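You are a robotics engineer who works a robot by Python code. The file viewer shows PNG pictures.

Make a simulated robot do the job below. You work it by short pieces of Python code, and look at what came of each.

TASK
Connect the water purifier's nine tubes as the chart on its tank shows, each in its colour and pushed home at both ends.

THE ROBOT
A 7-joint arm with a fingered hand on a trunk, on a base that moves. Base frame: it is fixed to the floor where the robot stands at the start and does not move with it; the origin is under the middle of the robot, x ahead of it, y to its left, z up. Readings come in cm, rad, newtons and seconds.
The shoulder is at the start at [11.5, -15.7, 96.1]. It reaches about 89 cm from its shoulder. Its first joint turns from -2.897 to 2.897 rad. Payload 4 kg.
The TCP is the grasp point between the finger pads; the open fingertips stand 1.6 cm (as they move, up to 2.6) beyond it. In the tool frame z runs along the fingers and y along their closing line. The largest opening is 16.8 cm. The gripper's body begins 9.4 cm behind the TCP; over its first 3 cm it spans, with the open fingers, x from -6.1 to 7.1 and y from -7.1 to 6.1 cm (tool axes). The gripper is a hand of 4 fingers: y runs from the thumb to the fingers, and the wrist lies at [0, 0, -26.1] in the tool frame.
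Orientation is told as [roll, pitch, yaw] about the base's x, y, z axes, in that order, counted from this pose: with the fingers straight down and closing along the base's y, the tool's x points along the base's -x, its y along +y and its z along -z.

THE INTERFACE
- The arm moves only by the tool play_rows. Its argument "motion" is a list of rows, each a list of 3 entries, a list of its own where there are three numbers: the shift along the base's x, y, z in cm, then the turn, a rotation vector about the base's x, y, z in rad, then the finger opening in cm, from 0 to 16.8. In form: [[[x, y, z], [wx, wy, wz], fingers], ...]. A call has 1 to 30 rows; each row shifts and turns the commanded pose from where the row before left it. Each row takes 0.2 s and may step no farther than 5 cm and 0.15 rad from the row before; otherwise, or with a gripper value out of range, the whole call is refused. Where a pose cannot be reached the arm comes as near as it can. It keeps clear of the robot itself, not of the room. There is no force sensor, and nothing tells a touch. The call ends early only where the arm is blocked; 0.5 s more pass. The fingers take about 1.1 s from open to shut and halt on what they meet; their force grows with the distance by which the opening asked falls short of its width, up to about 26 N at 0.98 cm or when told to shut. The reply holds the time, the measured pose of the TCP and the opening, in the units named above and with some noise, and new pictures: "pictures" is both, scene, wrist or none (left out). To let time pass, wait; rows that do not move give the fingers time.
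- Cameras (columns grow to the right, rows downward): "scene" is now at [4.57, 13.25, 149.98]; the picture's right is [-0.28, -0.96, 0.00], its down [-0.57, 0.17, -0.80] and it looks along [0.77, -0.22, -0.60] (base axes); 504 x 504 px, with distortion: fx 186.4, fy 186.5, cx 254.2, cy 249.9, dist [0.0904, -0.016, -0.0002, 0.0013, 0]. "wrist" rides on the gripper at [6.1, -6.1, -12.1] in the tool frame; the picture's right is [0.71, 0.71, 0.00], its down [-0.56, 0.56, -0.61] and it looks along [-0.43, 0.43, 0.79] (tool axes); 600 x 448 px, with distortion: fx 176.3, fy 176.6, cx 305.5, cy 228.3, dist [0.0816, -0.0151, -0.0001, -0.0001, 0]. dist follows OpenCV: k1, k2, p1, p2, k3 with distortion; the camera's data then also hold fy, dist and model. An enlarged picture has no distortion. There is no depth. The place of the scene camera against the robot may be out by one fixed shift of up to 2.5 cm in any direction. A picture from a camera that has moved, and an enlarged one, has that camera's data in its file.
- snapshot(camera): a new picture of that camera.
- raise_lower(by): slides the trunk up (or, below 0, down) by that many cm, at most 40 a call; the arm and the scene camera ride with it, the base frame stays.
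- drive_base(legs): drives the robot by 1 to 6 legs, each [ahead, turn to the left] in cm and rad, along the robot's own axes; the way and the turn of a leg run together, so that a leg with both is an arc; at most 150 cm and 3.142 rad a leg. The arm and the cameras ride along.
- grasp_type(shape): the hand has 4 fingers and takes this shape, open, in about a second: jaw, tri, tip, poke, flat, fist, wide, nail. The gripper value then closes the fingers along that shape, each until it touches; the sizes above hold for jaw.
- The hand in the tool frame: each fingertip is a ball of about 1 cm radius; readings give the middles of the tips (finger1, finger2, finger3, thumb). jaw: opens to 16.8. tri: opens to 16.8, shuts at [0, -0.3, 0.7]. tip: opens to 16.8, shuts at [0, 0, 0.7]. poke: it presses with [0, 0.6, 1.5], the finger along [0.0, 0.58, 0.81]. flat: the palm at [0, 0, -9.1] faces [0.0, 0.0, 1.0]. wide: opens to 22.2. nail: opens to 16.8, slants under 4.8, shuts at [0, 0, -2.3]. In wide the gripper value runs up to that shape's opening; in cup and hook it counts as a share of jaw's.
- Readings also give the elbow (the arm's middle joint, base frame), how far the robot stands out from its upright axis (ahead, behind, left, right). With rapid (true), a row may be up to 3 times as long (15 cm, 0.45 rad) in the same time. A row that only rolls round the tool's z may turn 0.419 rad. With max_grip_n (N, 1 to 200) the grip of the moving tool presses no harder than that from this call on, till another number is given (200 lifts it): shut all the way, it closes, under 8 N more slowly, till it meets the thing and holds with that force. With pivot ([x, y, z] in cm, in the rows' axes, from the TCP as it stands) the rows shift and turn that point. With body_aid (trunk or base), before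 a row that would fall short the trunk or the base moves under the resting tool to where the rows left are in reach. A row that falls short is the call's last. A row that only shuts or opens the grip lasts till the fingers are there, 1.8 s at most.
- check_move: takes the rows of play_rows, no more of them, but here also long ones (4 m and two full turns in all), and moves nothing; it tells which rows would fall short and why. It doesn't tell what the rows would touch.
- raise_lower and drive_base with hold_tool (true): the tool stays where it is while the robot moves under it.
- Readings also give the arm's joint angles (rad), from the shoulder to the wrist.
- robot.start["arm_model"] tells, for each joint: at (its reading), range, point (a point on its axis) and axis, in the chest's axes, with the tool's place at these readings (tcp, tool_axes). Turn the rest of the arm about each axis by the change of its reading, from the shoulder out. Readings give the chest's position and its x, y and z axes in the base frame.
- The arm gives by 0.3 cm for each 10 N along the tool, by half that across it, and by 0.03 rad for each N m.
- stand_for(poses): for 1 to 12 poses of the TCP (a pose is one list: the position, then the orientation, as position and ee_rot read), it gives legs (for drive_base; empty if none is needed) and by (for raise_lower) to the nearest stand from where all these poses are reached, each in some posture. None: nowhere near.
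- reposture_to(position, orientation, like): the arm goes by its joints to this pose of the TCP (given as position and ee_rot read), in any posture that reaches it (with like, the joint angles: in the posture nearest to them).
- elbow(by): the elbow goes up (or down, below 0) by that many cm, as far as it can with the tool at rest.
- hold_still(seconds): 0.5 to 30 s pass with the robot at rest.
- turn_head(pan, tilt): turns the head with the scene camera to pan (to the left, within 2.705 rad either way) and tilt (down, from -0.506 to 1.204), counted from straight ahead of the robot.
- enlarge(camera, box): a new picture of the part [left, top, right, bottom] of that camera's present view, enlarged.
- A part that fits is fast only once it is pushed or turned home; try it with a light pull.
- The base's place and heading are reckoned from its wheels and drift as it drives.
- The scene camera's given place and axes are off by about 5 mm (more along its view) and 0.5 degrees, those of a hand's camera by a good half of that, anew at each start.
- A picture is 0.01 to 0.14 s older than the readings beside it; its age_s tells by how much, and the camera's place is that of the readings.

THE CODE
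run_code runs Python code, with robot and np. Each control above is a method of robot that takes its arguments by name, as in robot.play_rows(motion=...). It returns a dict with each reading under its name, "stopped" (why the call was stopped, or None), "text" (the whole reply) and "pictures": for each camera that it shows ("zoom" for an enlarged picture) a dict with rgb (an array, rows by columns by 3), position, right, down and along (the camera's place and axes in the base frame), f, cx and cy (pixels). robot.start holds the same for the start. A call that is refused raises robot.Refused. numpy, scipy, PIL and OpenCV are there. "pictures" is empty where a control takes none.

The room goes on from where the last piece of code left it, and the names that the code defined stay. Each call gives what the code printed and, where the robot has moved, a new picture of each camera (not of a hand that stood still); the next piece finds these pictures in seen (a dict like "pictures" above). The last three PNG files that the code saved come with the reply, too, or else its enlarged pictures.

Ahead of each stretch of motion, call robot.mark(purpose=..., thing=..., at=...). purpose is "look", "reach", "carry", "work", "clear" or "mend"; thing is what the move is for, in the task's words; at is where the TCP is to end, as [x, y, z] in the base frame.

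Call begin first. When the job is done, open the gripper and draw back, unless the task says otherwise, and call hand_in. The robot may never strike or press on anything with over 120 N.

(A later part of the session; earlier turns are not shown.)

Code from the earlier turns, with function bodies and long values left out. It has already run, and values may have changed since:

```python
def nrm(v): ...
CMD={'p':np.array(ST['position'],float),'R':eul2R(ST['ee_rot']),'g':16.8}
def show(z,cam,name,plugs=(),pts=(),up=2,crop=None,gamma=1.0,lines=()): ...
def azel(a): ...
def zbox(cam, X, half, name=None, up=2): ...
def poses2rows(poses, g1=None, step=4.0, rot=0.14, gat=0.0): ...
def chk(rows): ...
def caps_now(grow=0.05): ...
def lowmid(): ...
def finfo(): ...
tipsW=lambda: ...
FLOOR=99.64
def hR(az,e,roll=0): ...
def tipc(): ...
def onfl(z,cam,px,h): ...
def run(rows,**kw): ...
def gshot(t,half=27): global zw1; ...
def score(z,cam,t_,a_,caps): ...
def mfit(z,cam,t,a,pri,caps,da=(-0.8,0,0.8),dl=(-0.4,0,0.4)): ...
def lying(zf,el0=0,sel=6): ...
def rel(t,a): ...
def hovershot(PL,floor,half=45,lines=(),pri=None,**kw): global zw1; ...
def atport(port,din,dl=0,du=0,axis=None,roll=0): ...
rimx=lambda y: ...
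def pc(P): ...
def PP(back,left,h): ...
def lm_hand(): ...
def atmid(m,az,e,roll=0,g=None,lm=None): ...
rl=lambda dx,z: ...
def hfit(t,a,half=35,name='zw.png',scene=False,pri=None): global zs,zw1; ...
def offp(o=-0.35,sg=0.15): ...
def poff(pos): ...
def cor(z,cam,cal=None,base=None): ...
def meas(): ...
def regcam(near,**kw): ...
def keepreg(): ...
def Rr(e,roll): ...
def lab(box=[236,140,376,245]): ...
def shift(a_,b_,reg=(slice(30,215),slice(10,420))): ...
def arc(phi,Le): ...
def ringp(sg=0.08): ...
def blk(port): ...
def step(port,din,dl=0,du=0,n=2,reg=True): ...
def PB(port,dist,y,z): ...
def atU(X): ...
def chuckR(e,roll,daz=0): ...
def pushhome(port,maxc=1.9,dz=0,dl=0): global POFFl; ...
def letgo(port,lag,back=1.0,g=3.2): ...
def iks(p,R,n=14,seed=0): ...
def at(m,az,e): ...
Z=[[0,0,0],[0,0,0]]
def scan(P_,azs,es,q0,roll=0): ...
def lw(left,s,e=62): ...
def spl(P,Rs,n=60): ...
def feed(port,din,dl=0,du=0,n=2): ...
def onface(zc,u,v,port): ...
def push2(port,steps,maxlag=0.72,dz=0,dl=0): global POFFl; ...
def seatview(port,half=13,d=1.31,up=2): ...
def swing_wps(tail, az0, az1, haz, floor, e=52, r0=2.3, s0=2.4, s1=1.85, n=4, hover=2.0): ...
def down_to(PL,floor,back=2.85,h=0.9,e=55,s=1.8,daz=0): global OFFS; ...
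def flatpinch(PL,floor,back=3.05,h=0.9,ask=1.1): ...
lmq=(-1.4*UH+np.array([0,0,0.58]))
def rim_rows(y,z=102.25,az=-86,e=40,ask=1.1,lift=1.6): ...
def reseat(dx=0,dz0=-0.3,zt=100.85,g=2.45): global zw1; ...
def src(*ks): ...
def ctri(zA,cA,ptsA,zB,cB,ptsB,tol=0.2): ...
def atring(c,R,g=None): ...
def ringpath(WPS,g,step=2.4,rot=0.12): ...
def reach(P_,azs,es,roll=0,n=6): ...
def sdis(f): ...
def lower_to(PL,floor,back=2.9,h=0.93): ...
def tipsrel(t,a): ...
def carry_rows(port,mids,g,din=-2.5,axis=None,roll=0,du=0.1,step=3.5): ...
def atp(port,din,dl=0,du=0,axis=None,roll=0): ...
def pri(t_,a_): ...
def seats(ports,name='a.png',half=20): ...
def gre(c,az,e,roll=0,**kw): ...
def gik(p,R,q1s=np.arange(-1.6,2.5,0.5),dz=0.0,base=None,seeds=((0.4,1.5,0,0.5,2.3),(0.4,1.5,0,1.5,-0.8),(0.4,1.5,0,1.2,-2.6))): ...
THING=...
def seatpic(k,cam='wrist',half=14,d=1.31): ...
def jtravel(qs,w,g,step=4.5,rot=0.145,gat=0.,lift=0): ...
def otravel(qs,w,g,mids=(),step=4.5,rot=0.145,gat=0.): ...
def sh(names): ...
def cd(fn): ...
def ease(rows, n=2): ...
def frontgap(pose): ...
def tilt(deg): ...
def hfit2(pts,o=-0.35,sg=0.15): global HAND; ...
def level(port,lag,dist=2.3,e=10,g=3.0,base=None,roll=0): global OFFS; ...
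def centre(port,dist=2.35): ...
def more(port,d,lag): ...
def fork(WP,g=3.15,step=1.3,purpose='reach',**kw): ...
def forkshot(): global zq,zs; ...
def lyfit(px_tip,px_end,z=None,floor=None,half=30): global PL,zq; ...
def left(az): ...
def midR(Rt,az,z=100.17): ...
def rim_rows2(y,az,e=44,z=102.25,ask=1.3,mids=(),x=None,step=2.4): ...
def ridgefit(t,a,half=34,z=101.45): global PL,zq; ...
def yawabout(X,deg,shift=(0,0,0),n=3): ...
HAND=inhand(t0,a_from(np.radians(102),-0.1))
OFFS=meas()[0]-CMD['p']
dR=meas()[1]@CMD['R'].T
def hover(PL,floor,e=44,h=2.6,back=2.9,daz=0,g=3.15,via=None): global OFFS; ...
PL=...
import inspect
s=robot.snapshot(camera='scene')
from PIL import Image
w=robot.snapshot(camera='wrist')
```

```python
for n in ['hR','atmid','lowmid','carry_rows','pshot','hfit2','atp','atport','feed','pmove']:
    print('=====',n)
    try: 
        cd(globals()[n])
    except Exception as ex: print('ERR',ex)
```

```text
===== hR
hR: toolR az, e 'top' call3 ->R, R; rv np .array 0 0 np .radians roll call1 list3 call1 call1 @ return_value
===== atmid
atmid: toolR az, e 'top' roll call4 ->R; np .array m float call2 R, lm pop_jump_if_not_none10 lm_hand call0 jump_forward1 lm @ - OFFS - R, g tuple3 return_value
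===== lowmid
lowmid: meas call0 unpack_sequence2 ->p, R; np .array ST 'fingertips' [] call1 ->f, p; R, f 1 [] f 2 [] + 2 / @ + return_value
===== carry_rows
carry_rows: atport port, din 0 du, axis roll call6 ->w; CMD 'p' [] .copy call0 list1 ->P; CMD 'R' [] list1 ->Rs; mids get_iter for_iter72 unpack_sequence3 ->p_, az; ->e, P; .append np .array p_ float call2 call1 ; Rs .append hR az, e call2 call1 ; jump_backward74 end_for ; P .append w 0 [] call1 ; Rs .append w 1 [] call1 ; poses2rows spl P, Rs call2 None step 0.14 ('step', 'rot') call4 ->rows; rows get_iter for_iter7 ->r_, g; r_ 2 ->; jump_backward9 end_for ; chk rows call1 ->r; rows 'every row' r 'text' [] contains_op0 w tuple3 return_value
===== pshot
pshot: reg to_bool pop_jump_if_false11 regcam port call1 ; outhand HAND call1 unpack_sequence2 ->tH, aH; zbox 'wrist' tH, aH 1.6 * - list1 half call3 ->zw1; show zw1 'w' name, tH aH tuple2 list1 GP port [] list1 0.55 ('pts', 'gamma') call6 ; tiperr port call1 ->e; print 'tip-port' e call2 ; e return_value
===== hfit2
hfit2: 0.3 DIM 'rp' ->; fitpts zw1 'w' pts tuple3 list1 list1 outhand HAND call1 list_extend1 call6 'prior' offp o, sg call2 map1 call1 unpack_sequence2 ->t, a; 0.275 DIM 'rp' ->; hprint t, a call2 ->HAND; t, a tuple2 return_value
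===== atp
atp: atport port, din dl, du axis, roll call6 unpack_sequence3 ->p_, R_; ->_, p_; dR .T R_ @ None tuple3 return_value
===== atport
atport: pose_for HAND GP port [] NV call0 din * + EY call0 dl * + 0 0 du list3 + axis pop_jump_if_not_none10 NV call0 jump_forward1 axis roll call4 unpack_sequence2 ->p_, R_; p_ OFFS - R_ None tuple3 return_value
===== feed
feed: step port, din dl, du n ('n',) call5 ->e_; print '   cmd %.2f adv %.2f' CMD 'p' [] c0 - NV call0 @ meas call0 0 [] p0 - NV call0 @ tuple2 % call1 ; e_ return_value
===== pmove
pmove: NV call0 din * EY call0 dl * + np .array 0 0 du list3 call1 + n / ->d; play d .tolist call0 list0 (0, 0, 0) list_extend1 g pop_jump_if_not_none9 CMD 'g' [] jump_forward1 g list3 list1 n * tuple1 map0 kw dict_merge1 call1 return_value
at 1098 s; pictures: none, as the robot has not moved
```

```python
for n in ['level','centre','push2','more','letgo','fork','lying','lyfit','ridgefit','rel','tipsrel','finfo']:
    print('=====',n)
    try: 
        cd(globals()[n])
    except Exception as ex: print('ERR',ex)
```

```text
===== level
level: chuck_pose port, dist e, roll ('e', 'roll') call4 unpack_sequence2 ->pc_, Rc_; robot .mark 'reach' THING pc_ .tolist call0 ('purpose', 'thing', 'at') call3 ; pmove lag unary_negative 0 0 1 True ('n', 'quiet') call5 ; run list0 (0, 0, 0) list_extend1 list0 (0, 0, 0) list_extend1 g list3 list1 14 True ('max_grip_n', 'quiet') call3 ; keepreg call0 ; base pop_jump_if_not_none23 meas call0 0 [] CMD 'p' [] - jump_forward20 np .array base call1 ->OFFS; meas call0 1 [] CMD 'R' [] .T @ ->dR_; dR_ .T Rc_ @ ->Rc; CMD 'p' [] CMD 'R' [] None None slice2 2 tuple2 [] 0.65 * + ->c0_, pc_; Rc_ None None slice2 2 tuple2 [] 0.65 * + OFFS - ->c1; max 3 int np .ceil Rot .from_matrix Rc CMD 'R' [] .T @ call1 .magnitude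 call0 0.13 / call1 call1 call2 ->n; list0 ->wps; range 1 n 1 + call2 get_iter for_iter82 ->k; rslerp CMD 'R' [] Rc, k n / call3 ->R_; wps .append c0_, c1 c0_ - min 1 1.5 k * n / call2 * + R_ None None slice2 2 tuple2 [] 0.65 * - R_ g tuple3 call1 ; jump_backward84 end_for ; run mkrows wps 0.14 ('rot',) call2 call1 ; regcam port call1 ; print 'ring' tipc call0 GP port [] - .round 2 call1 call2 ; seatfit port 'zw.png' 0.85 None ('d0', 'crop') call4 return_value
===== centre
centre: tipc call0 GP port [] - ->d; np .array dist unary_negative d NV call0 @ - d unary_negative EY call0 @ d 2 [] unary_negative list3 call1 ->m; np .abs m call1 .max call0 0.09 bool(>) pop_jump_if_false23 pmove m 1 True ('n', 'quiet') const_key_map2 call1 ; keepreg call0 ; return_const0 return_const0
===== push2
push2: poff robot .snapshot 'wrist' ('camera',) call1 'pictures' [] 'wrist' [] 'position' [] call1 .copy call0 ->POFFl; robot .mark 'work' THING CMD 'p' [] NV call0 0.6 * + .tolist call0 ('purpose', 'thing', 'at') call3 ; run list0 (0, 0, 0) list_extend1 list0 (0, 0, 0) list_extend1 0.0 list3 list1 200 True ('max_grip_n', 'quiet') call3 ; keepreg call0 ; meas call0 0 [] ->p0; CMD 'p' [] .copy call0 ->c0; print 'ring' tipc call0 GP port [] - .round 2 call1 'g' ST 'gripper_width' [] call4 ; enumerate steps call1 get_iter for_iter176 unpack_sequence2 ->k, d; pmove d, k 0 bool(==) pop_jump_if_false2 dl jump_forward1 0 k 0 bool(==) pop_jump_if_false2 dz jump_forward1 0 d 0.45 bool(>) pop_jump_if_false2 2 jump_forward1 1 True ('n', 'quiet') call5 ; keepreg call0 ; meas call0 0 [] p0 - NV call0 @ ->a_; CMD 'p' [] c0 - NV call0 @ ->c; print 'cmd %.2f adv %.2f lag %.2f' c, a_ c, a_ - tuple3 % 'ring' tipc call0 GP port [] - .round 2 call1 'g' ST 'gripper_width' [] call5 ; c, a_ - maxlag bool(>) pop_jump_if_true2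 jump_backward173 ; c, a_ - return_value end_for ; c a_ - return_value
===== more
more: meas call0 0 [] ->p_; pmove d 0 0 1 True ('n', 'quiet') call5 ; keepreg call0 ; meas call0 0 [] p_ - NV call0 @ ->a_; print 'adv %.2f lag %.2f' a_, lag d + a_ - tuple2 % call1 ; lag, d + a_ - return_value
===== letgo
letgo: robot .mark 'clear' THING CMD 'p' [] NV call0 lag, back + * - .tolist call0 ('purpose', 'thing', 'at') call3 ; pmove lag unary_negative 0.05 + 0 0 1 True ('n', 'quiet') call5 ; run list0 (0, 0, 0) list_extend1 list0 (0, 0, 0) list_extend1 g list3 list1 True ('quiet',) call2 ; pmove back unary_negative 0 0.1 1 True ('n', 'quiet') call5 ; regcam port call1 ; seatfit port 'zw.png' 1.3 None ('d0', 'crop') call4 return_value
===== fork
fork: CMD 'p' [] .copy call0 list1 ->P; CMD 'R' [] list1 ->Rs; WP get_iter for_iter57 unpack_sequence3 ->m_, az; ->e; atmid m_, az e call3 ->w, P; .append w 0 [] call1 ; Rs .append w 1 [] call1 ; jump_backward59 end_for ; poses2rows spl P, Rs call2 g, step 0.11 ('step', 'rot') call4 ->rows; chk rows call1 ->rr; 'every row' rr 'text' [] contains_op0 pop_jump_if_false57 robot .mark purpose THING w 0 [] .tolist call0 ('purpose', 'thing', 'at') call3 ; run rows tuple1 'max_grip_n' 8 map1 kw dict_merge1 call1 ; return_const12 return_const0
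===== lying
lying: el0 sel zf tuple3 <fn> make_function set_function_attribute8 return_value
   <lambda>: min t_ 2 [] 0.24 - t_, a_ 1.31 * - 2 [] 0.7 np .sqrt 1 a_ 2 [] 2 ** - call1 * - t_, a_ 3.5 * - 2 [] 0.7 np .sqrt 1 a_ 2 [] 2 ** - call1 * - call3 zf - 0.06 / np .degrees np .arcsin a_ 2 [] call1 call1 el0 - sel / 3 * list2 return_value
===== lyfit
lyfit: z pop_jump_if_not_none6 zq jump_forward1 z ->z, floor; pop_jump_if_not_none6 TABLE jump_forward1 floor ->floor; onfl z 'w' px_tip, px_end list2 floor 0.7 + call4 ->X, X; 0 [] nrm X 0 [] X 1 [] - call1 ->a, t; zbox 'wrist' t, t a 4.1 * - list2 half call3 ->zq; mfit zq 'w' t, a lying floor call1 caps_now 0.05 call1 (-0.3, 0, 0.3) (-0.15, 0, 0.15) ('da', 'dl') call8 unpack_sequence2 ->t, a; t, a tuple2 ->PL; tipsrel t, a call2 ; show zq 'w' 'zw.png' PL list1 0.55 ('gamma',) call5 ; t, a tuple2 return_value
===== ridgefit
ridgefit: zbox 'wrist' lowmid call0 list1 half call3 ->zq; mfit zq 'w' t, a z tuple1 <fn> make_function set_function_attribute8 caps_now 0.05 call1 (-0.5, 0, 0.5) (-0.2, 0, 0.2) ('da', 'dl') call8 unpack_sequence2 ->t, a; t, a tuple2 ->PL; tipsrel t, a call2 ; show zq 'w' 'a.png' PL list1 0.5 ('gamma',) call5 ; t, a tuple2 return_value
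   <lambda>: t_, a_ 2.6 * - 2 [] z - 0.12 / a_ 2 [] 0.12 / list2 return_value
===== rel
rel: lowmid call0 t - ->d; nrm np .cross list0 (0, 0, 1) list_extend1 a call2 call1 ->l; np .array d unary_negative a @ d, l @ d np .cross a, l call2 @ list3 call1 return_value
===== tipsrel
tipsrel: nrm np .cross list0 (0, 0, 1) list_extend1 a call2 call1 ->l; np .cross a, l call2 ->u; tipsW call0 t - ->d; np .c_ d unary_negative a @ d, l @ d, u @ tuple3 [] ->o; print 'tips back,left,up' o .round 2 call1 .tolist call0 'dist' np .hypot o None None slice2 1 tuple2 [] o None None slice2 2 tuple2 [] call2 .round 2 call1 call4 ; return_const0
===== finfo
finfo: np .array ST 'fingertips' [] call1 ->f; np .c_ f UH @ f WH @ f None None slice2 2 tuple2 [] tuple3 [] ->uw; meas call0 unpack_sequence2 ->p, R; print 'g' ST 'gripper_width' [] 'tips(u,w,z): cam side' uw 0 [] uw 3 [] 'far side' uw 1 [] uw 2 [] 'z world' p, f R .T @ + None None slice2 2 tuple2 [] call10 ; return_const0
at 1098 s; pictures: none, as the robot has not moved
```

```python
robot.mark(purpose='reach',thing=THING,at=(CMD['p']+[0,0,-1.7]).tolist())
lower_to(PL,FLOOR)
run([Z+[2.6]],max_grip_n=8,quiet=True)
finfo()
PL=hovershot(PL,FLOOR,half=40)
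print(PL, np.degrees(azel(PL[1])))
tipsrel(*PL)
```

```text
down [ 65.48 -24.03 100.65] [ 2.89 -0.3   0.16] [-0.5   0.31  0.52]
g 2.56 tips(u,w,z): cam side [ 1.41 -1.46  0.56] [1.44 1.47 0.65] far side [-1.46 -1.45  0.68] [-1.51  1.44  0.61] z world [102.82 100.75 100.79 102.81]
fit tip [ 67.5  -21.95 100.31] az,el [44.5 -0.9] n [54] med 0.45 sd [0.01 0.01 0.04] [0.2 0.7] {}
score 47.3
back,left,up [ 2.63 -0.03  0.41]
(array([ 67.5 , -21.95, 100.31]), array([ 0.71,  0.7 , -0.02])) [44.49 -0.92]
tips back,left,up [[0.63, -1.51, 2.5], [2.59, -1.48, 0.39], [2.67, 1.41, 0.43], [0.55, 1.43, 2.48]] dist [2.92 1.53 1.48 2.86]
at 1100 s; pictures: scene, wrist, zw.png
```

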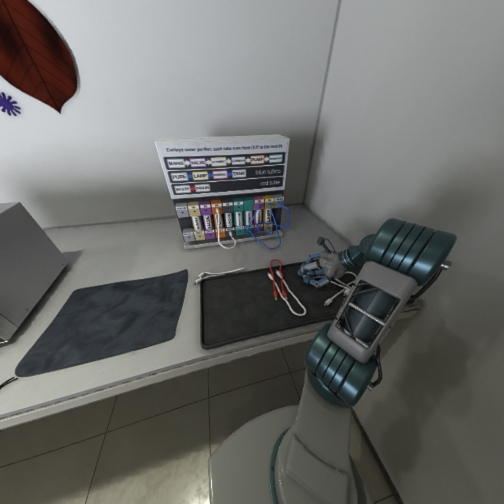

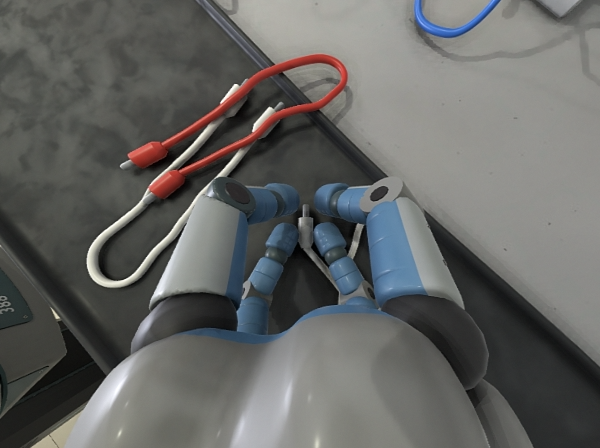

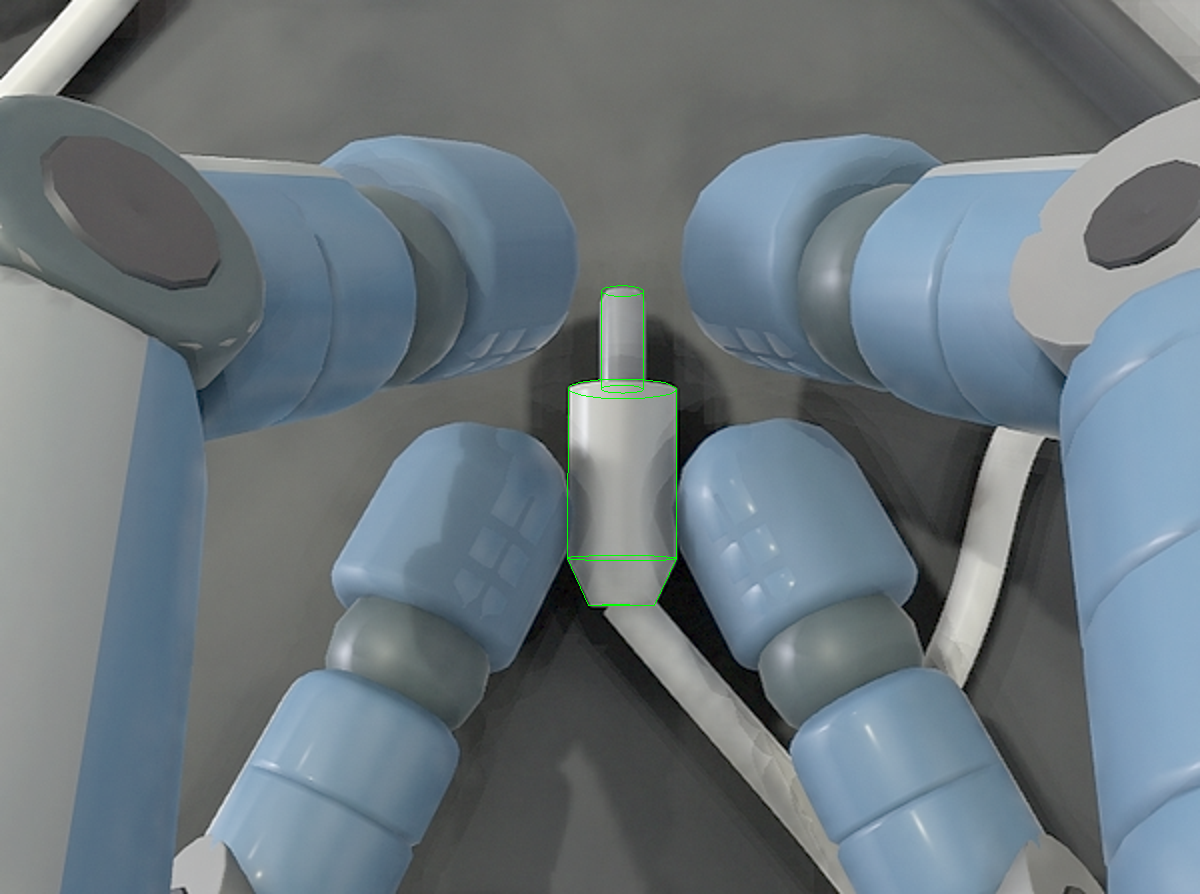

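```python
print(rimx(-24),rimx(-27))
azE=30; eE=64
end=np.array([rimx(-26)+0.7+4.0,-24.0,101.3])
p_,R_,_=atmid(end,azE,eE,lm=lmq)
P=[CMD['p'].copy(),CMD['p']+[0.8,0.4,2.2],CMD['p']+[6.5,0.8,3.6],p_+[-2.2,-0.5,1.6],p_]
Rs=[CMD['R'],hR(43,46),hR(37,50),hR(32,59),R_]
rows=poses2rows(spl(P,Rs),None,step=2.4,rot=0.12)
d,r_,g=rows[0]
rows=[[(np.array(d)*f).tolist(),(np.array(r_)*f).tolist(),g] for f in (0.35,0.65)]+rows[1:]
rows=ease(rows,1)
for r_ in rows: r_[2]=1.3
pre=[[[-0.08,-0.08,-0.14],[0,0,0],1.3],Z+[1.3]]
c=chk(pre+rows)
if 'every row' in c['text']:
    robot.mark(purpose='carry',thing=THING,at=p_.tolist())
    run(pre+rows,max_grip_n=8)
    finfo(); print(lowmid())
    zw1=zbox('wrist',[lowmid()],50); show(zw1,'w','zw.png',gamma=0.6)
```

```text
74.1412 74.0551
13 rows: every row is in reach
t 1103.3 stop None cmd [ 80.28 -23.94 101.83] read-cmd [-0.56  0.4   0.42] g 1.88 q [ 0.48  0.2   0.45  1.51 -0.68  0.88  1.77]
   err [-0.49  0.51  0.44] [-0.    0.   -0.01]
g 1.88 tips(u,w,z): cam side [ 0.76 -0.78  0.22] [0.91 0.87 0.39] far side [-1.26 -1.26  0.53] [-1.34  1.28  0.61] z world [102.41 101.25 101.14 102.32]
[ 78.98 -23.86 101.19]
at 1104 s; pictures: scene, wrist, zw.png
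```

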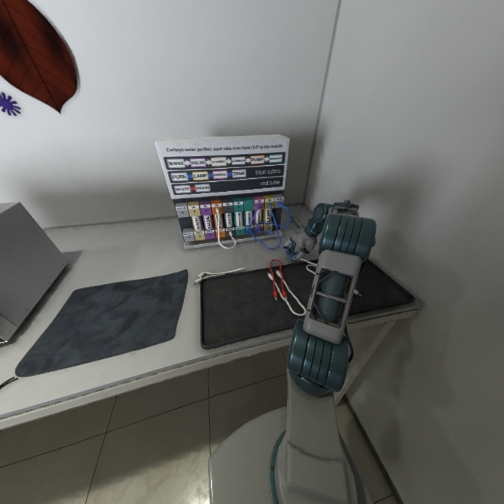

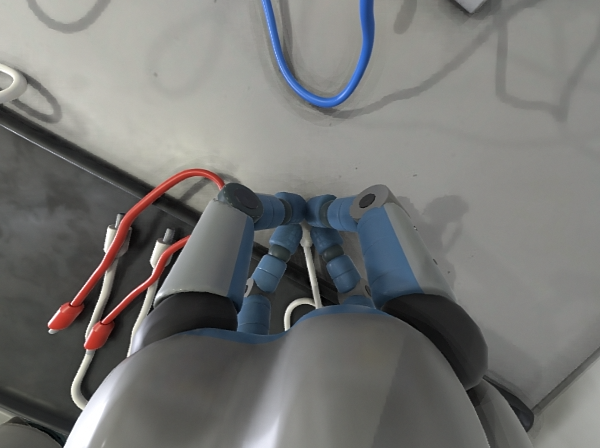

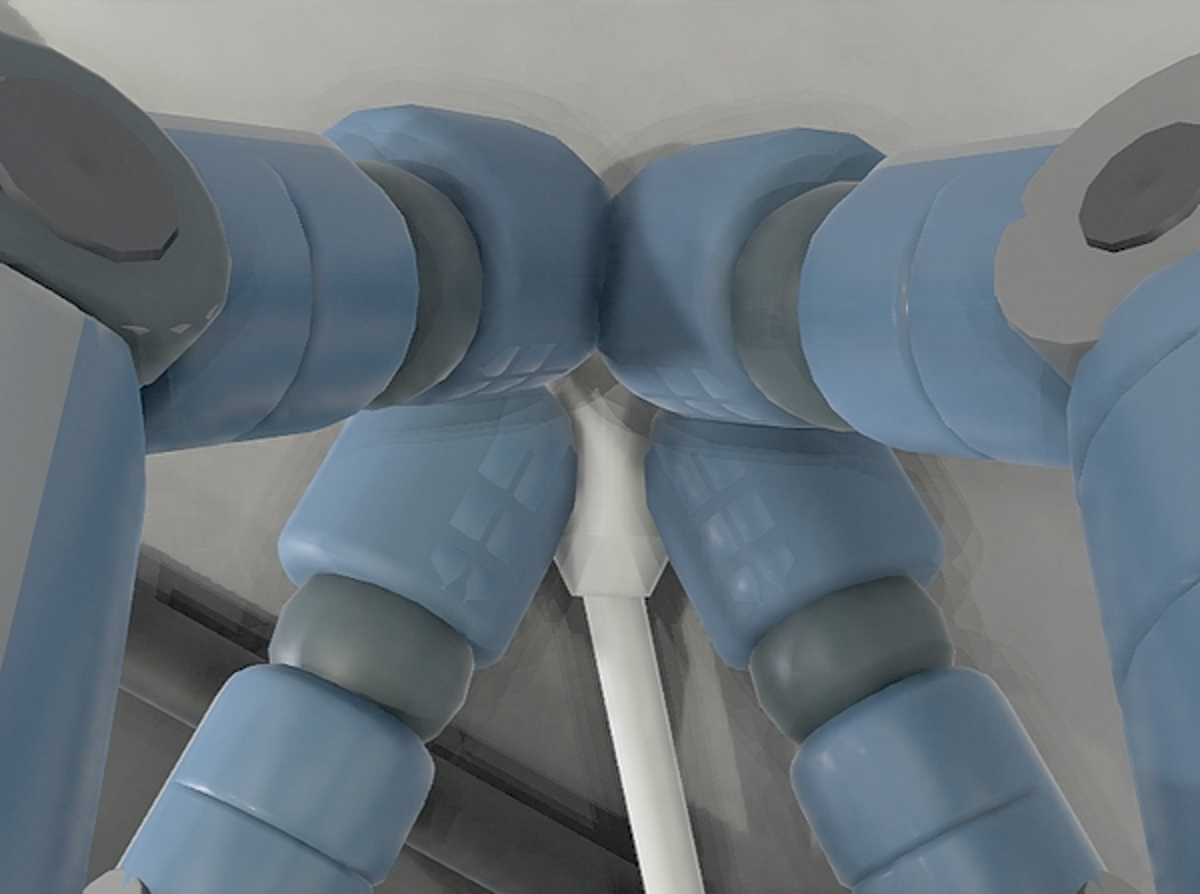

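```python
robot.mark(purpose='reach',thing=THING,at=(CMD['p']+[0,0,-0.5]).tolist())
run([[[0,0,-0.5],[0,0,0],1.3]],max_grip_n=8,quiet=True)
run([Z+[2.9]],max_grip_n=2,quiet=True)
finfo(); print(lowmid())
zw1=zbox('wrist',[lowmid()],42); show(zw1,'w','zw.png',gamma=0.6)
```

```text
g 2.86 tips(u,w,z): cam side [ 1.7  -1.72  0.6 ] [1.7  1.69 0.73] far side [-1.72 -1.75  0.64] [-1.73  1.73  0.72] z world [101.88 100.36 100.29 101.77]
[ 78.66 -24.16 100.33]
at 1106 s; pictures: scene, wrist, zw.png
```

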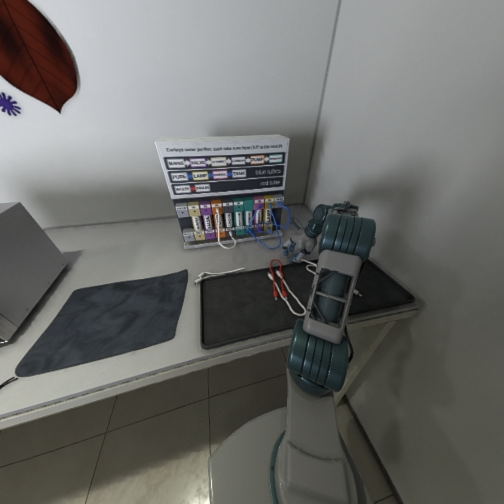

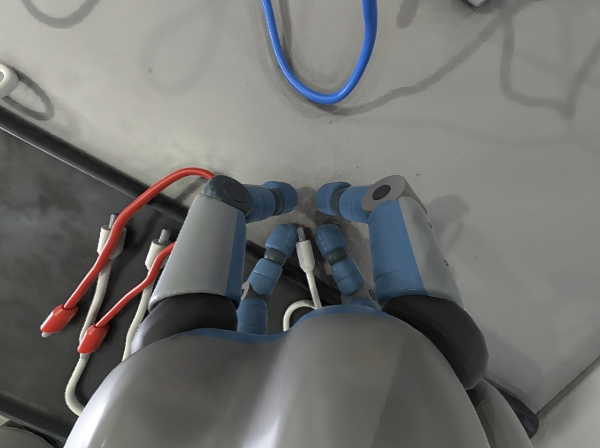

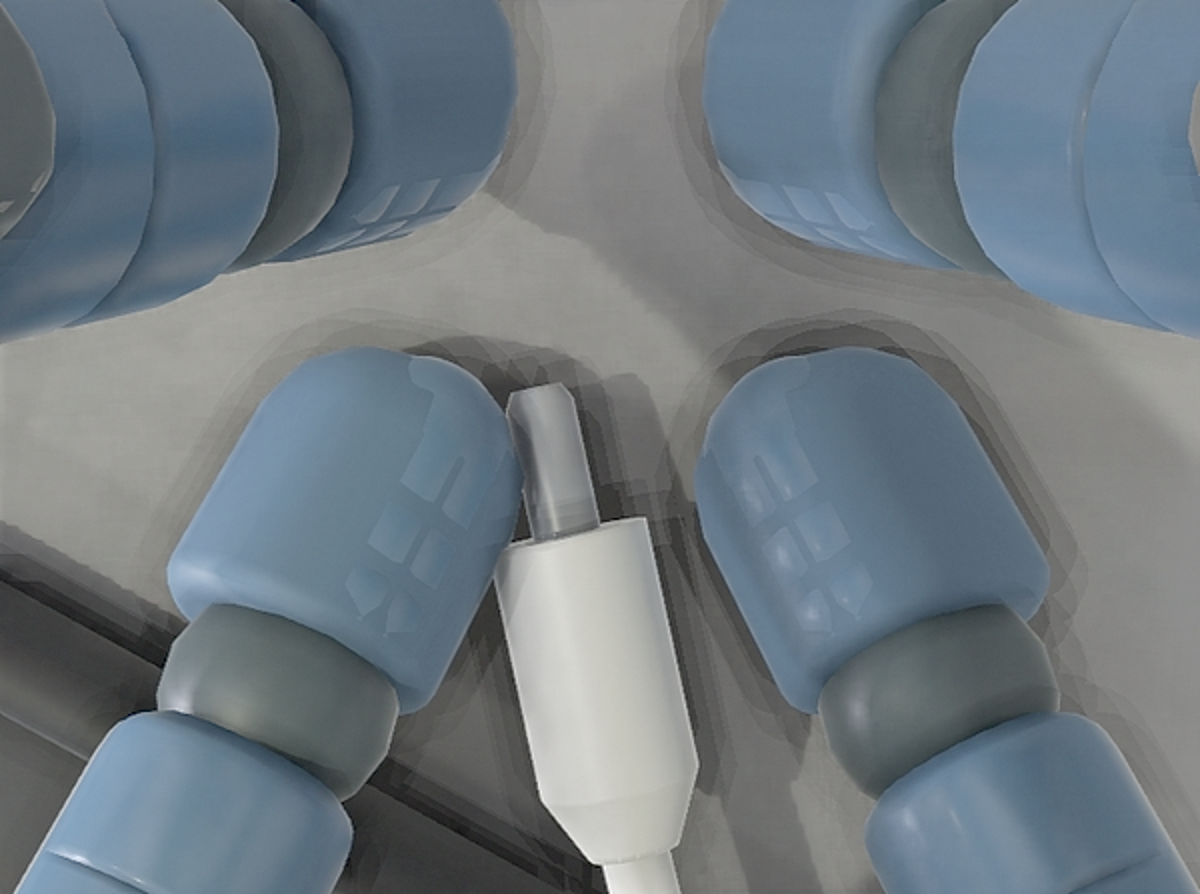

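```python
zq=zbox('wrist',[lowmid()-nrm(np.array([0.866,0.5,0]))*2],48)
show(zq,'w','a.png',gamma=0.6)
X=onfl(zw1,'w',[(270,196)],99.6)
print(X)
best=None
for el in (-25,-15,-5):
    a=np.array([np.cos(np.radians(40))*np.cos(np.radians(el)),np.sin(np.radians(40))*np.cos(np.radians(el)),np.sin(np.radians(el))])
    t,a=mfit(zq,'w',np.array(X[0]),a,lambda t_,a_:[(t_[2]-99.6)/0.5],caps_now(0.05),da=(-0.3,0,0.3),dl=(-0.15,0,0.15))
    print(t,np.degrees(azel(a)))
show(zq,'w','zw.png',[(t,a)],gamma=0.6)
print('hinge',t-4.11*a, 'rim',rimx(t[1]-2))
tipsrel(t,a)
```

```text
[[ 79.07 -20.54  99.6 ]]
fit tip [ 79.15 -19.52  99.6 ] az,el [55.8 -2.3] n [13] med 0.11 sd [0.14 0.08 0.5 ] [1.24 0.69] {}
score 11.1
[ 79.15 -19.52  99.6 ] [55.79 -2.34]
fit tip [ 78.15 -20.52  99.87] az,el [ 72.5 -23.1] n [22] med 0.75 sd [0.03 0.02 0.12] [0.41 1.15] {}
score 11.8
[ 78.15 -20.52  99.87] [ 72.53 -23.1 ]
fit tip [ 78.8  -20.01  99.68] az,el [49.  -5.9] n [15] med 0.26 sd [0.13 0.05 0.47] [1.4  1.06] {}
score 7.5
[ 78.8  -20.01  99.68] [48.98 -5.86]
hinge [ 76.11 -23.1  100.1 ] rim 74.19830758766726
tips back,left,up [[1.14, -5.26, 2.1], [3.87, -4.25, 0.29], [2.67, -0.99, 0.34], [-0.07, -2.07, 2.11]] dist [5.66 4.26 1.05 2.95]
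at 1106 s; pictures: a.png, zw.png
```

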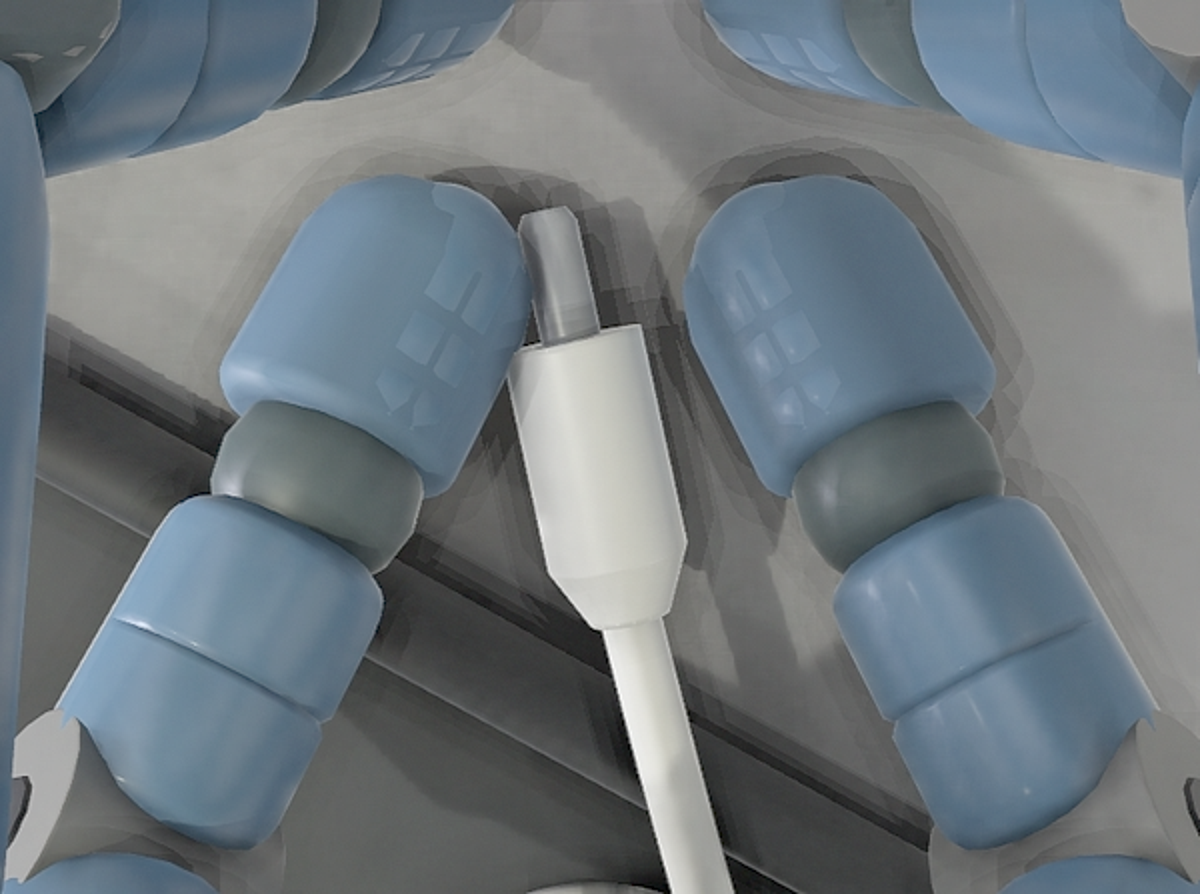

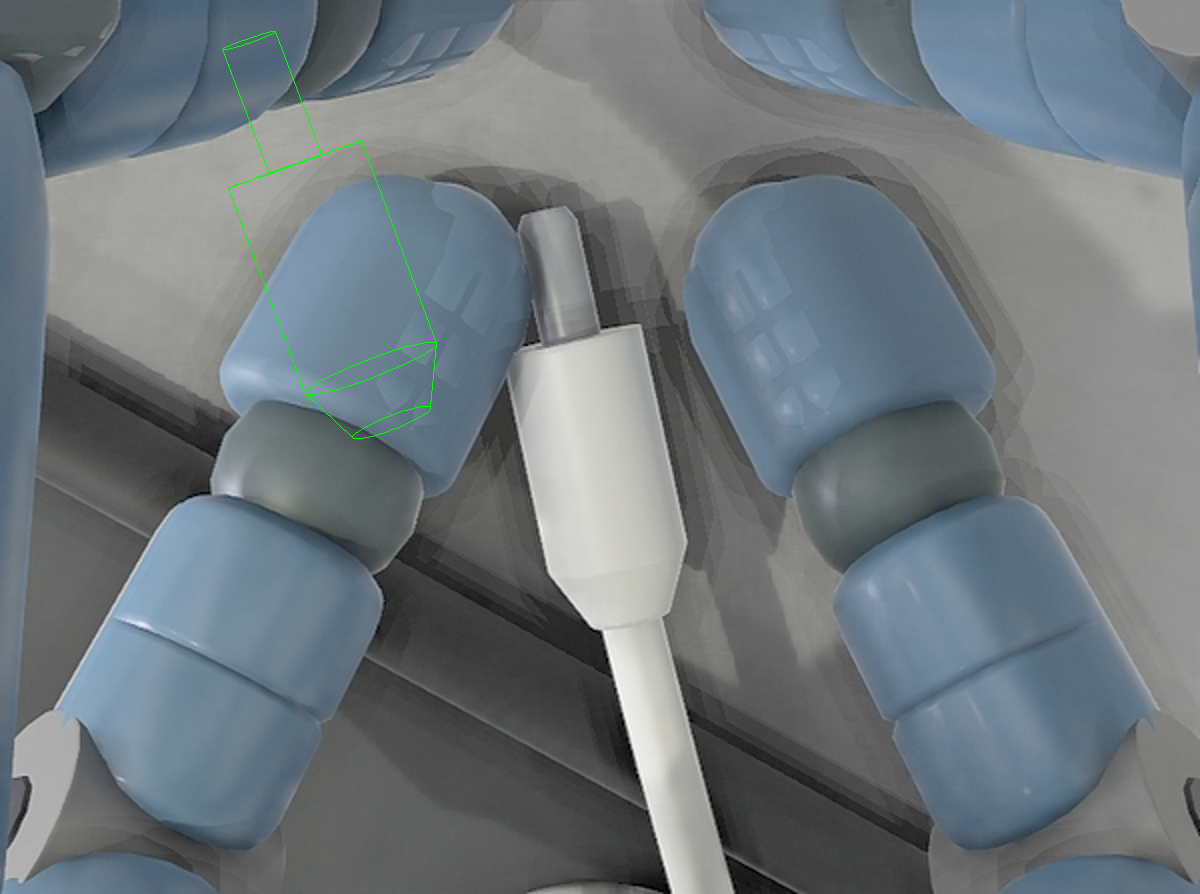

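```python
X0=np.array(onfl(zq,'w',[(546,210)],99.6)[0])
for zr in (100.8,101.3,101.8):
    X1=np.array(onfl(zq,'w',[(635,622)],zr)[0])
    t,a=mfit(zq,'w',X0,nrm(X0-X1),lambda t_,a_:[(t_[2]-99.6)/0.5],caps_now(0.05),da=(-0.2,0,0.2),dl=(-0.1,0,0.1))
    print(np.linalg.norm(X0-X1),t,np.degrees(azel(a)))
show(zq,'w','zw.png',[(t,a)],gamma=0.6)
print('hinge',t-4.11*a, 'rim',rimx(t[1]-2))
tipsrel(t,a)
```

```text
fit tip [ 78.84 -23.37 100.1 ] az,el [ 41.5 -13.4] n [72] med 0.38 sd [0.01 0.01 0.05] [0.2  0.53] {}
score 62.8
4.2440883984721784 [ 78.84 -23.37 100.1 ] [ 41.5  -13.36]
fit tip [ 78.84 -23.37 100.1 ] az,el [ 41.5 -13.4] n [72] med 0.42 sd [0.01 0.01 0.05] [0.2  0.53] {}
score 62.6
4.194287072657883 [ 78.84 -23.37 100.1 ] [ 41.53 -13.39]
fit tip [ 78.84 -23.37 100.1 ] az,el [ 41.5 -13.3] n [72] med 0.43 sd [0.01 0.01 0.05] [0.19 0.52] {}
score 62.8
4.217535187417245 [ 78.84 -23.37 100.1 ] [ 41.51 -13.35]
hinge [ 75.84 -26.02 101.05] rim 74.10197215915498
tips back,left,up [[-1.5, -2.79, 2.19], [1.07, -2.17, 0.02], [0.31, 1.22, 0.12], [-2.28, 0.53, 2.26]] dist [3.55 2.17 1.22 2.32]
at 1106 s; pictures: zw.png
```

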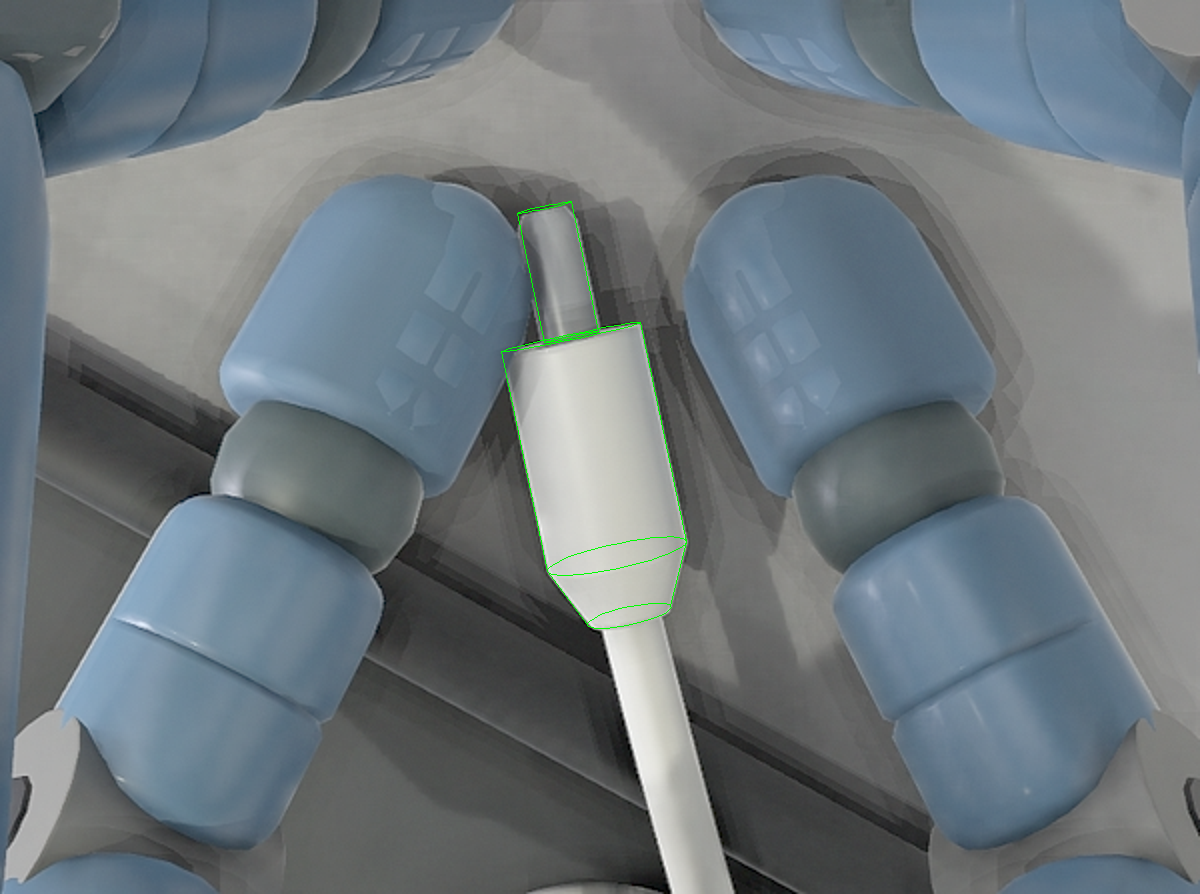

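```python
PL=(t,a)
robot.mark(purpose='reach',thing=THING,at=(CMD['p']+[-1.2,-0.2,0.3]).tolist())
l_=np.array([-np.sin(np.radians(41)),np.cos(np.radians(41)),0])
run([[(l_*0.6+[0,0,0.25]).tolist(),[0,0,0],3.2]],max_grip_n=8,quiet=True)
def tfit(t,a,half=48,zt=99.7,sz=0.5,name='zw.png'):
    global zq
    zq=zbox('wrist',[t-a*2.0],half)
    t,a=mfit(zq,'w',t,a,lambda t_,a_:[(t_[2]-zt)/sz],caps_now(0.05),da=(-0.5,0,0.5),dl=(-0.4,0,0.4))
    show(zq,'w',name,[(t,a)],gamma=0.6)
    print('hinge',t-4.11*a); tipsrel(t,a)
    return t,a
PL=tfit(*PL)
print(tipsW())
```

```text
fit tip [ 78.13 -22.91 100.39] az,el [ 46.4 -10.8] n [80] med 0.31 sd [0.01 0.01 0.04] [0.18 0.37] {}
score 68.9
hinge [ 75.35 -25.84 101.16]
tips back,left,up [[-1.6, -3.27, 2.19], [1.03, -2.23, 0.11], [0.03, 1.15, 0.21], [-2.68, 0.23, 2.31]] dist [3.94 2.24 1.17 2.32]
[[ 81.87 -23.73 102.25]
 [ 79.06 -25.18 100.69]
 [ 77.31 -22.11 100.6 ]
 [ 80.08 -20.54 102.16]]
at 1107 s; pictures: scene, wrist, zw.png
```

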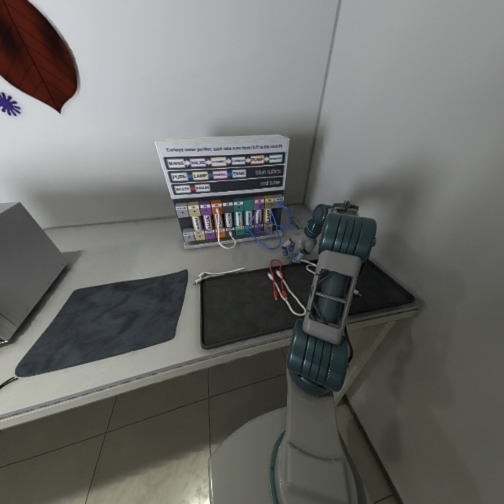

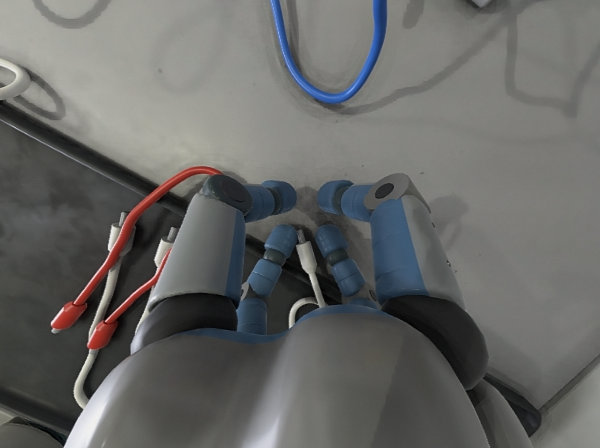

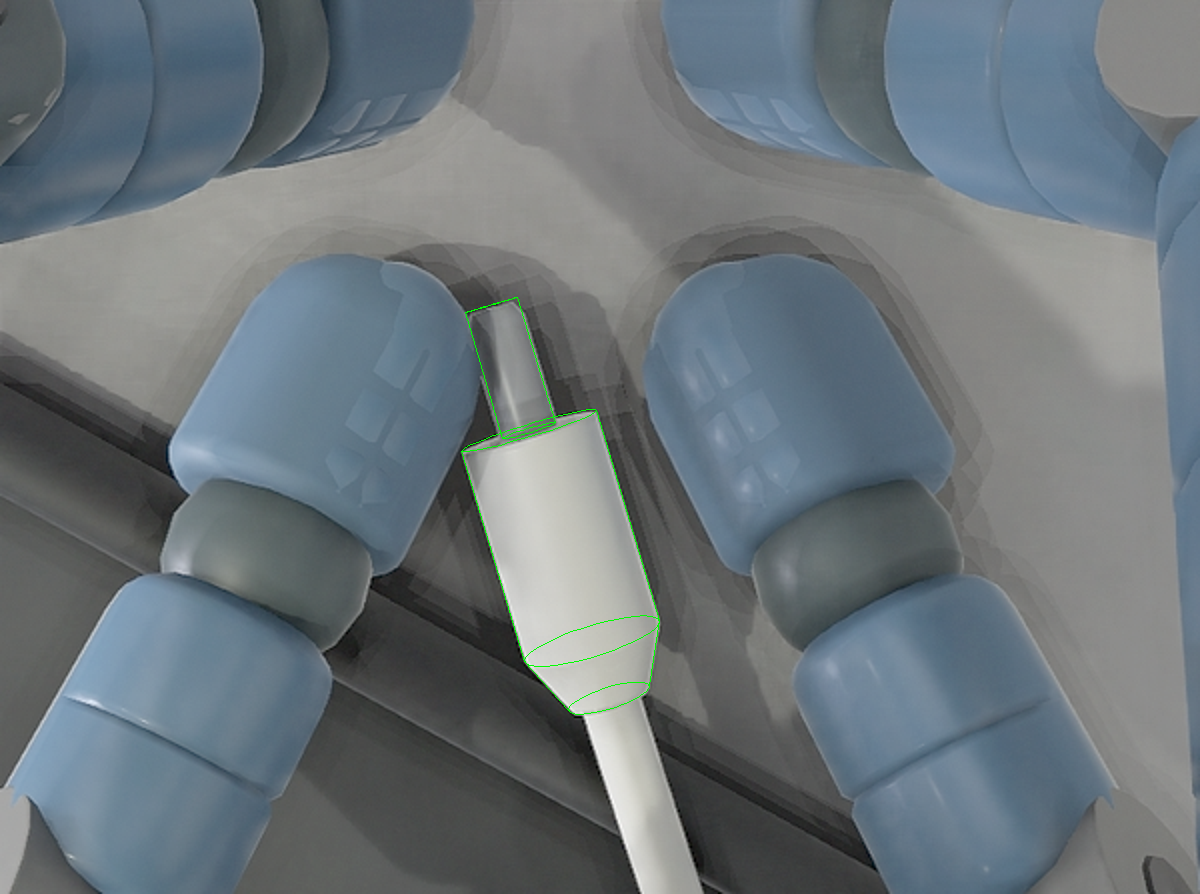

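```python
t,a=PL
l_=np.array([-np.sin(np.radians(46)),np.cos(np.radians(46)),0])
m0=lowmid()
fork([(m0+l_*0.7+[0,0,0.1],34,62),(m0+l_*1.2+[-0.2,-0.2,1.0],40,58),(m0+l_*1.0+[-1.0,-1.0,2.6],46,52)],g=3.2,step=0.9)
zq=zbox('wrist',[lowmid()+[0,0,-2.5]],60); show(zq,'w','zw.png',gamma=0.6)
print(lowmid())
```

```text
5 rows: every row is in reach
t 1108.6 stop None cmd [ 77.86 -23.63 104.39] read-cmd [-0.6   0.36  0.66] g 3.09 q [ 0.64  0.19  0.55  1.39 -1.16  0.84  1.78]
   err [-0.5   0.45  0.56] [-0.    0.01 -0.01]
[ 76.66 -23.86 103.35]
at 1109 s; pictures: scene, wrist, zw.png
```

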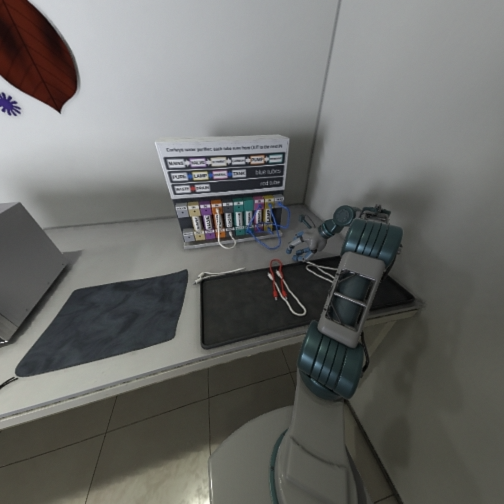

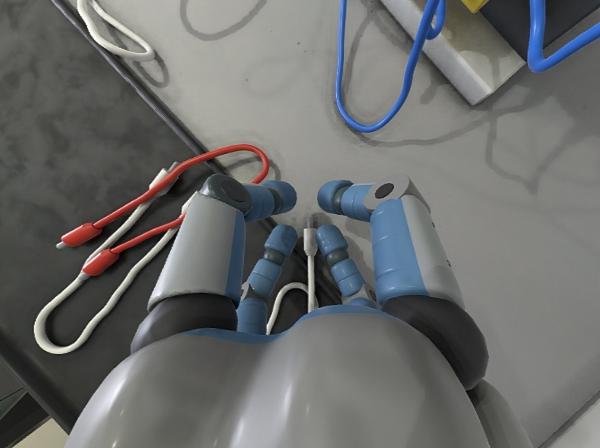

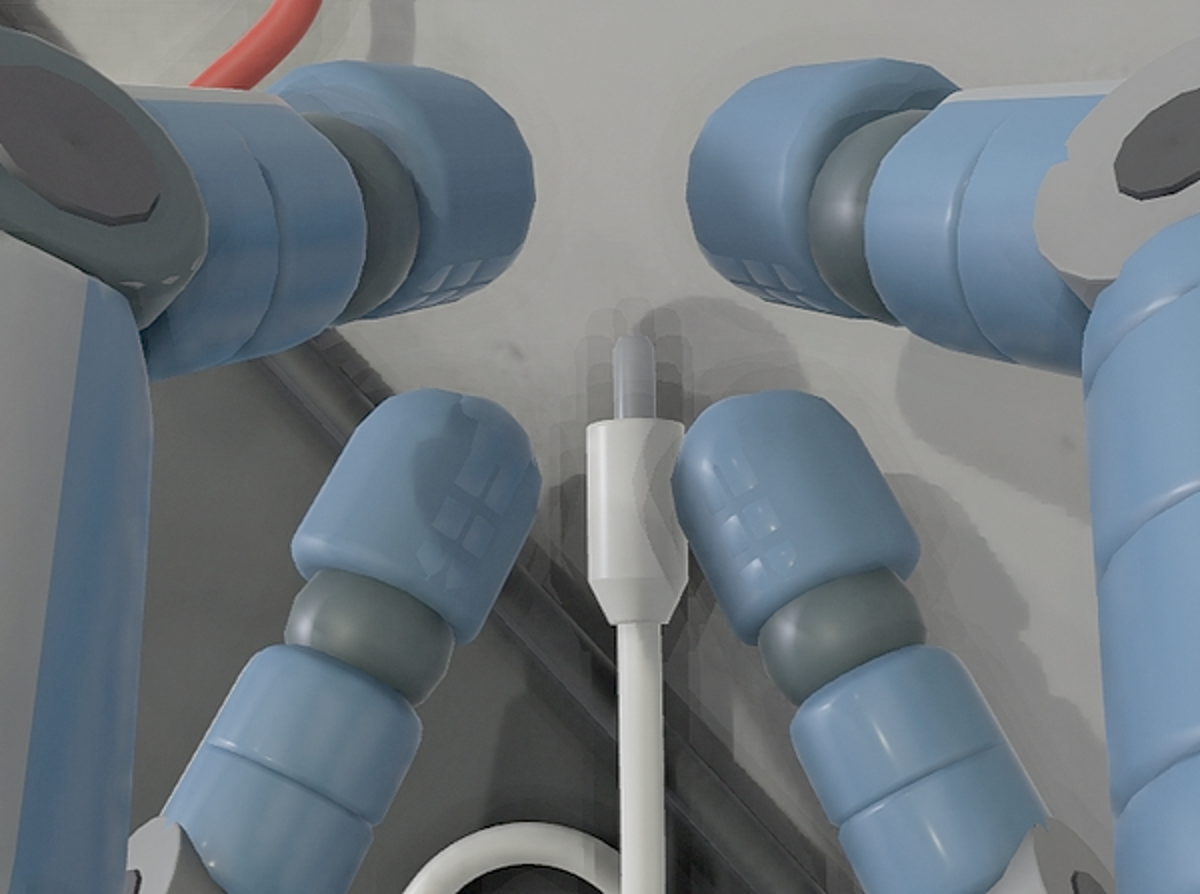

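```python
X0=np.array(onfl(zq,'w',[(634,337)],99.9)[0]); X1=np.array(onfl(zq,'w',[(641,622)],101.1)[0])
print(X0,X1,np.linalg.norm(X0-X1))
PL=tfit(X0,nrm(X0-X1),half=36)
print(np.degrees(azel(PL[1])))
```

```text
[ 78.21 -22.97  99.9 ] [ 75.41 -25.92 101.1 ] 4.244676373816514
fit tip [ 78.15 -22.98 100.34] az,el [ 46.6 -11.6] n [59] med 0.36 sd [0.01 0.01 0.05] [0.16 0.62] {}
score 48.2
hinge [ 75.39 -25.91 101.17]
tips back,left,up [[0.01, -1.46, 5.33], [2.27, -1.28, 2.65], [2.19, 2.25, 2.57], [-0.11, 2.2, 5.27]] dist [5.53 2.94 3.41 5.72]
[ 46.65 -11.6 ]
at 1109 s; pictures: zw.png
```

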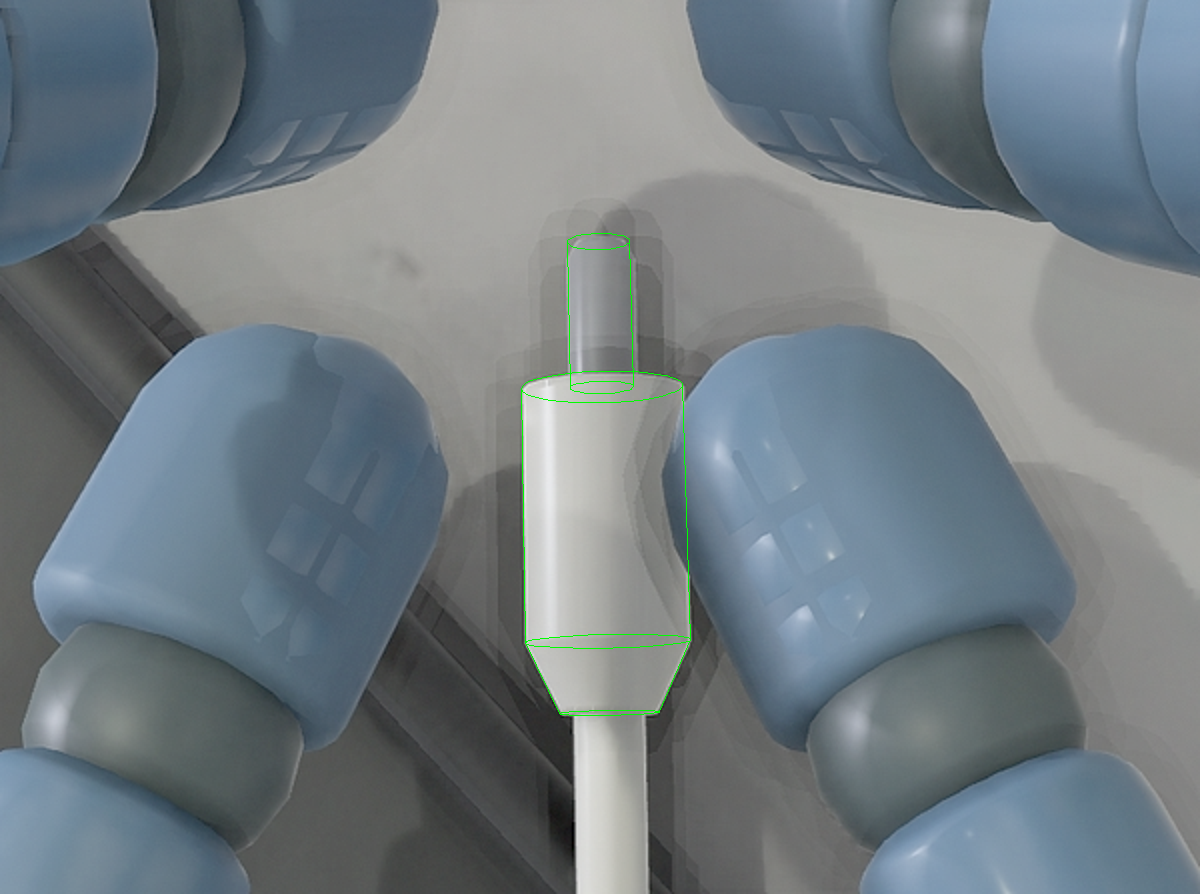

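```python
t,a=PL
u_=np.cross(a,nrm(np.cross([0,0,1],a)))
m1=t-a*2.55+u_*0.42
print(m1)
fork([(m1+[0.25,0.2,1.1],36,60),(m1,32,64)],g=2.9,step=0.9)
PL=tfit(t,a,half=42,zt=100.3)
print(tipsW())
```

```text
[ 76.5  -24.74 101.26]
4 rows: every row is in reach
t 1109.9 stop None cmd [ 78.3  -24.44 102.17] read-cmd [-0.54  0.4   0.56] g 2.86 q [ 0.5   0.22  0.41  1.55 -0.73  0.9   1.74]
   err [-0.52  0.5   0.45] [ 0.    0.   -0.01]
fit tip [ 78.2  -22.83 100.47] az,el [46.5 -9.5] n [70] med 0.4 sd [0.01 0.01 0.05] [0.13 0.36] {}
score 63.2
hinge [ 75.41 -25.77 101.15]
tips back,left,up [[0.15, -2.58, 2.34], [2.84, -1.79, 0.33], [1.98, 1.55, 0.49], [-0.72, 0.66, 2.49]] dist [3.48 1.82 1.63 2.58]
[[ 80.24 -24.43 102.8 ]
 [ 77.61 -26.05 101.27]
 [ 75.79 -23.12 101.29]
 [ 78.49 -21.56 102.81]]
at 1110 s; pictures: scene, wrist, zw.png
```

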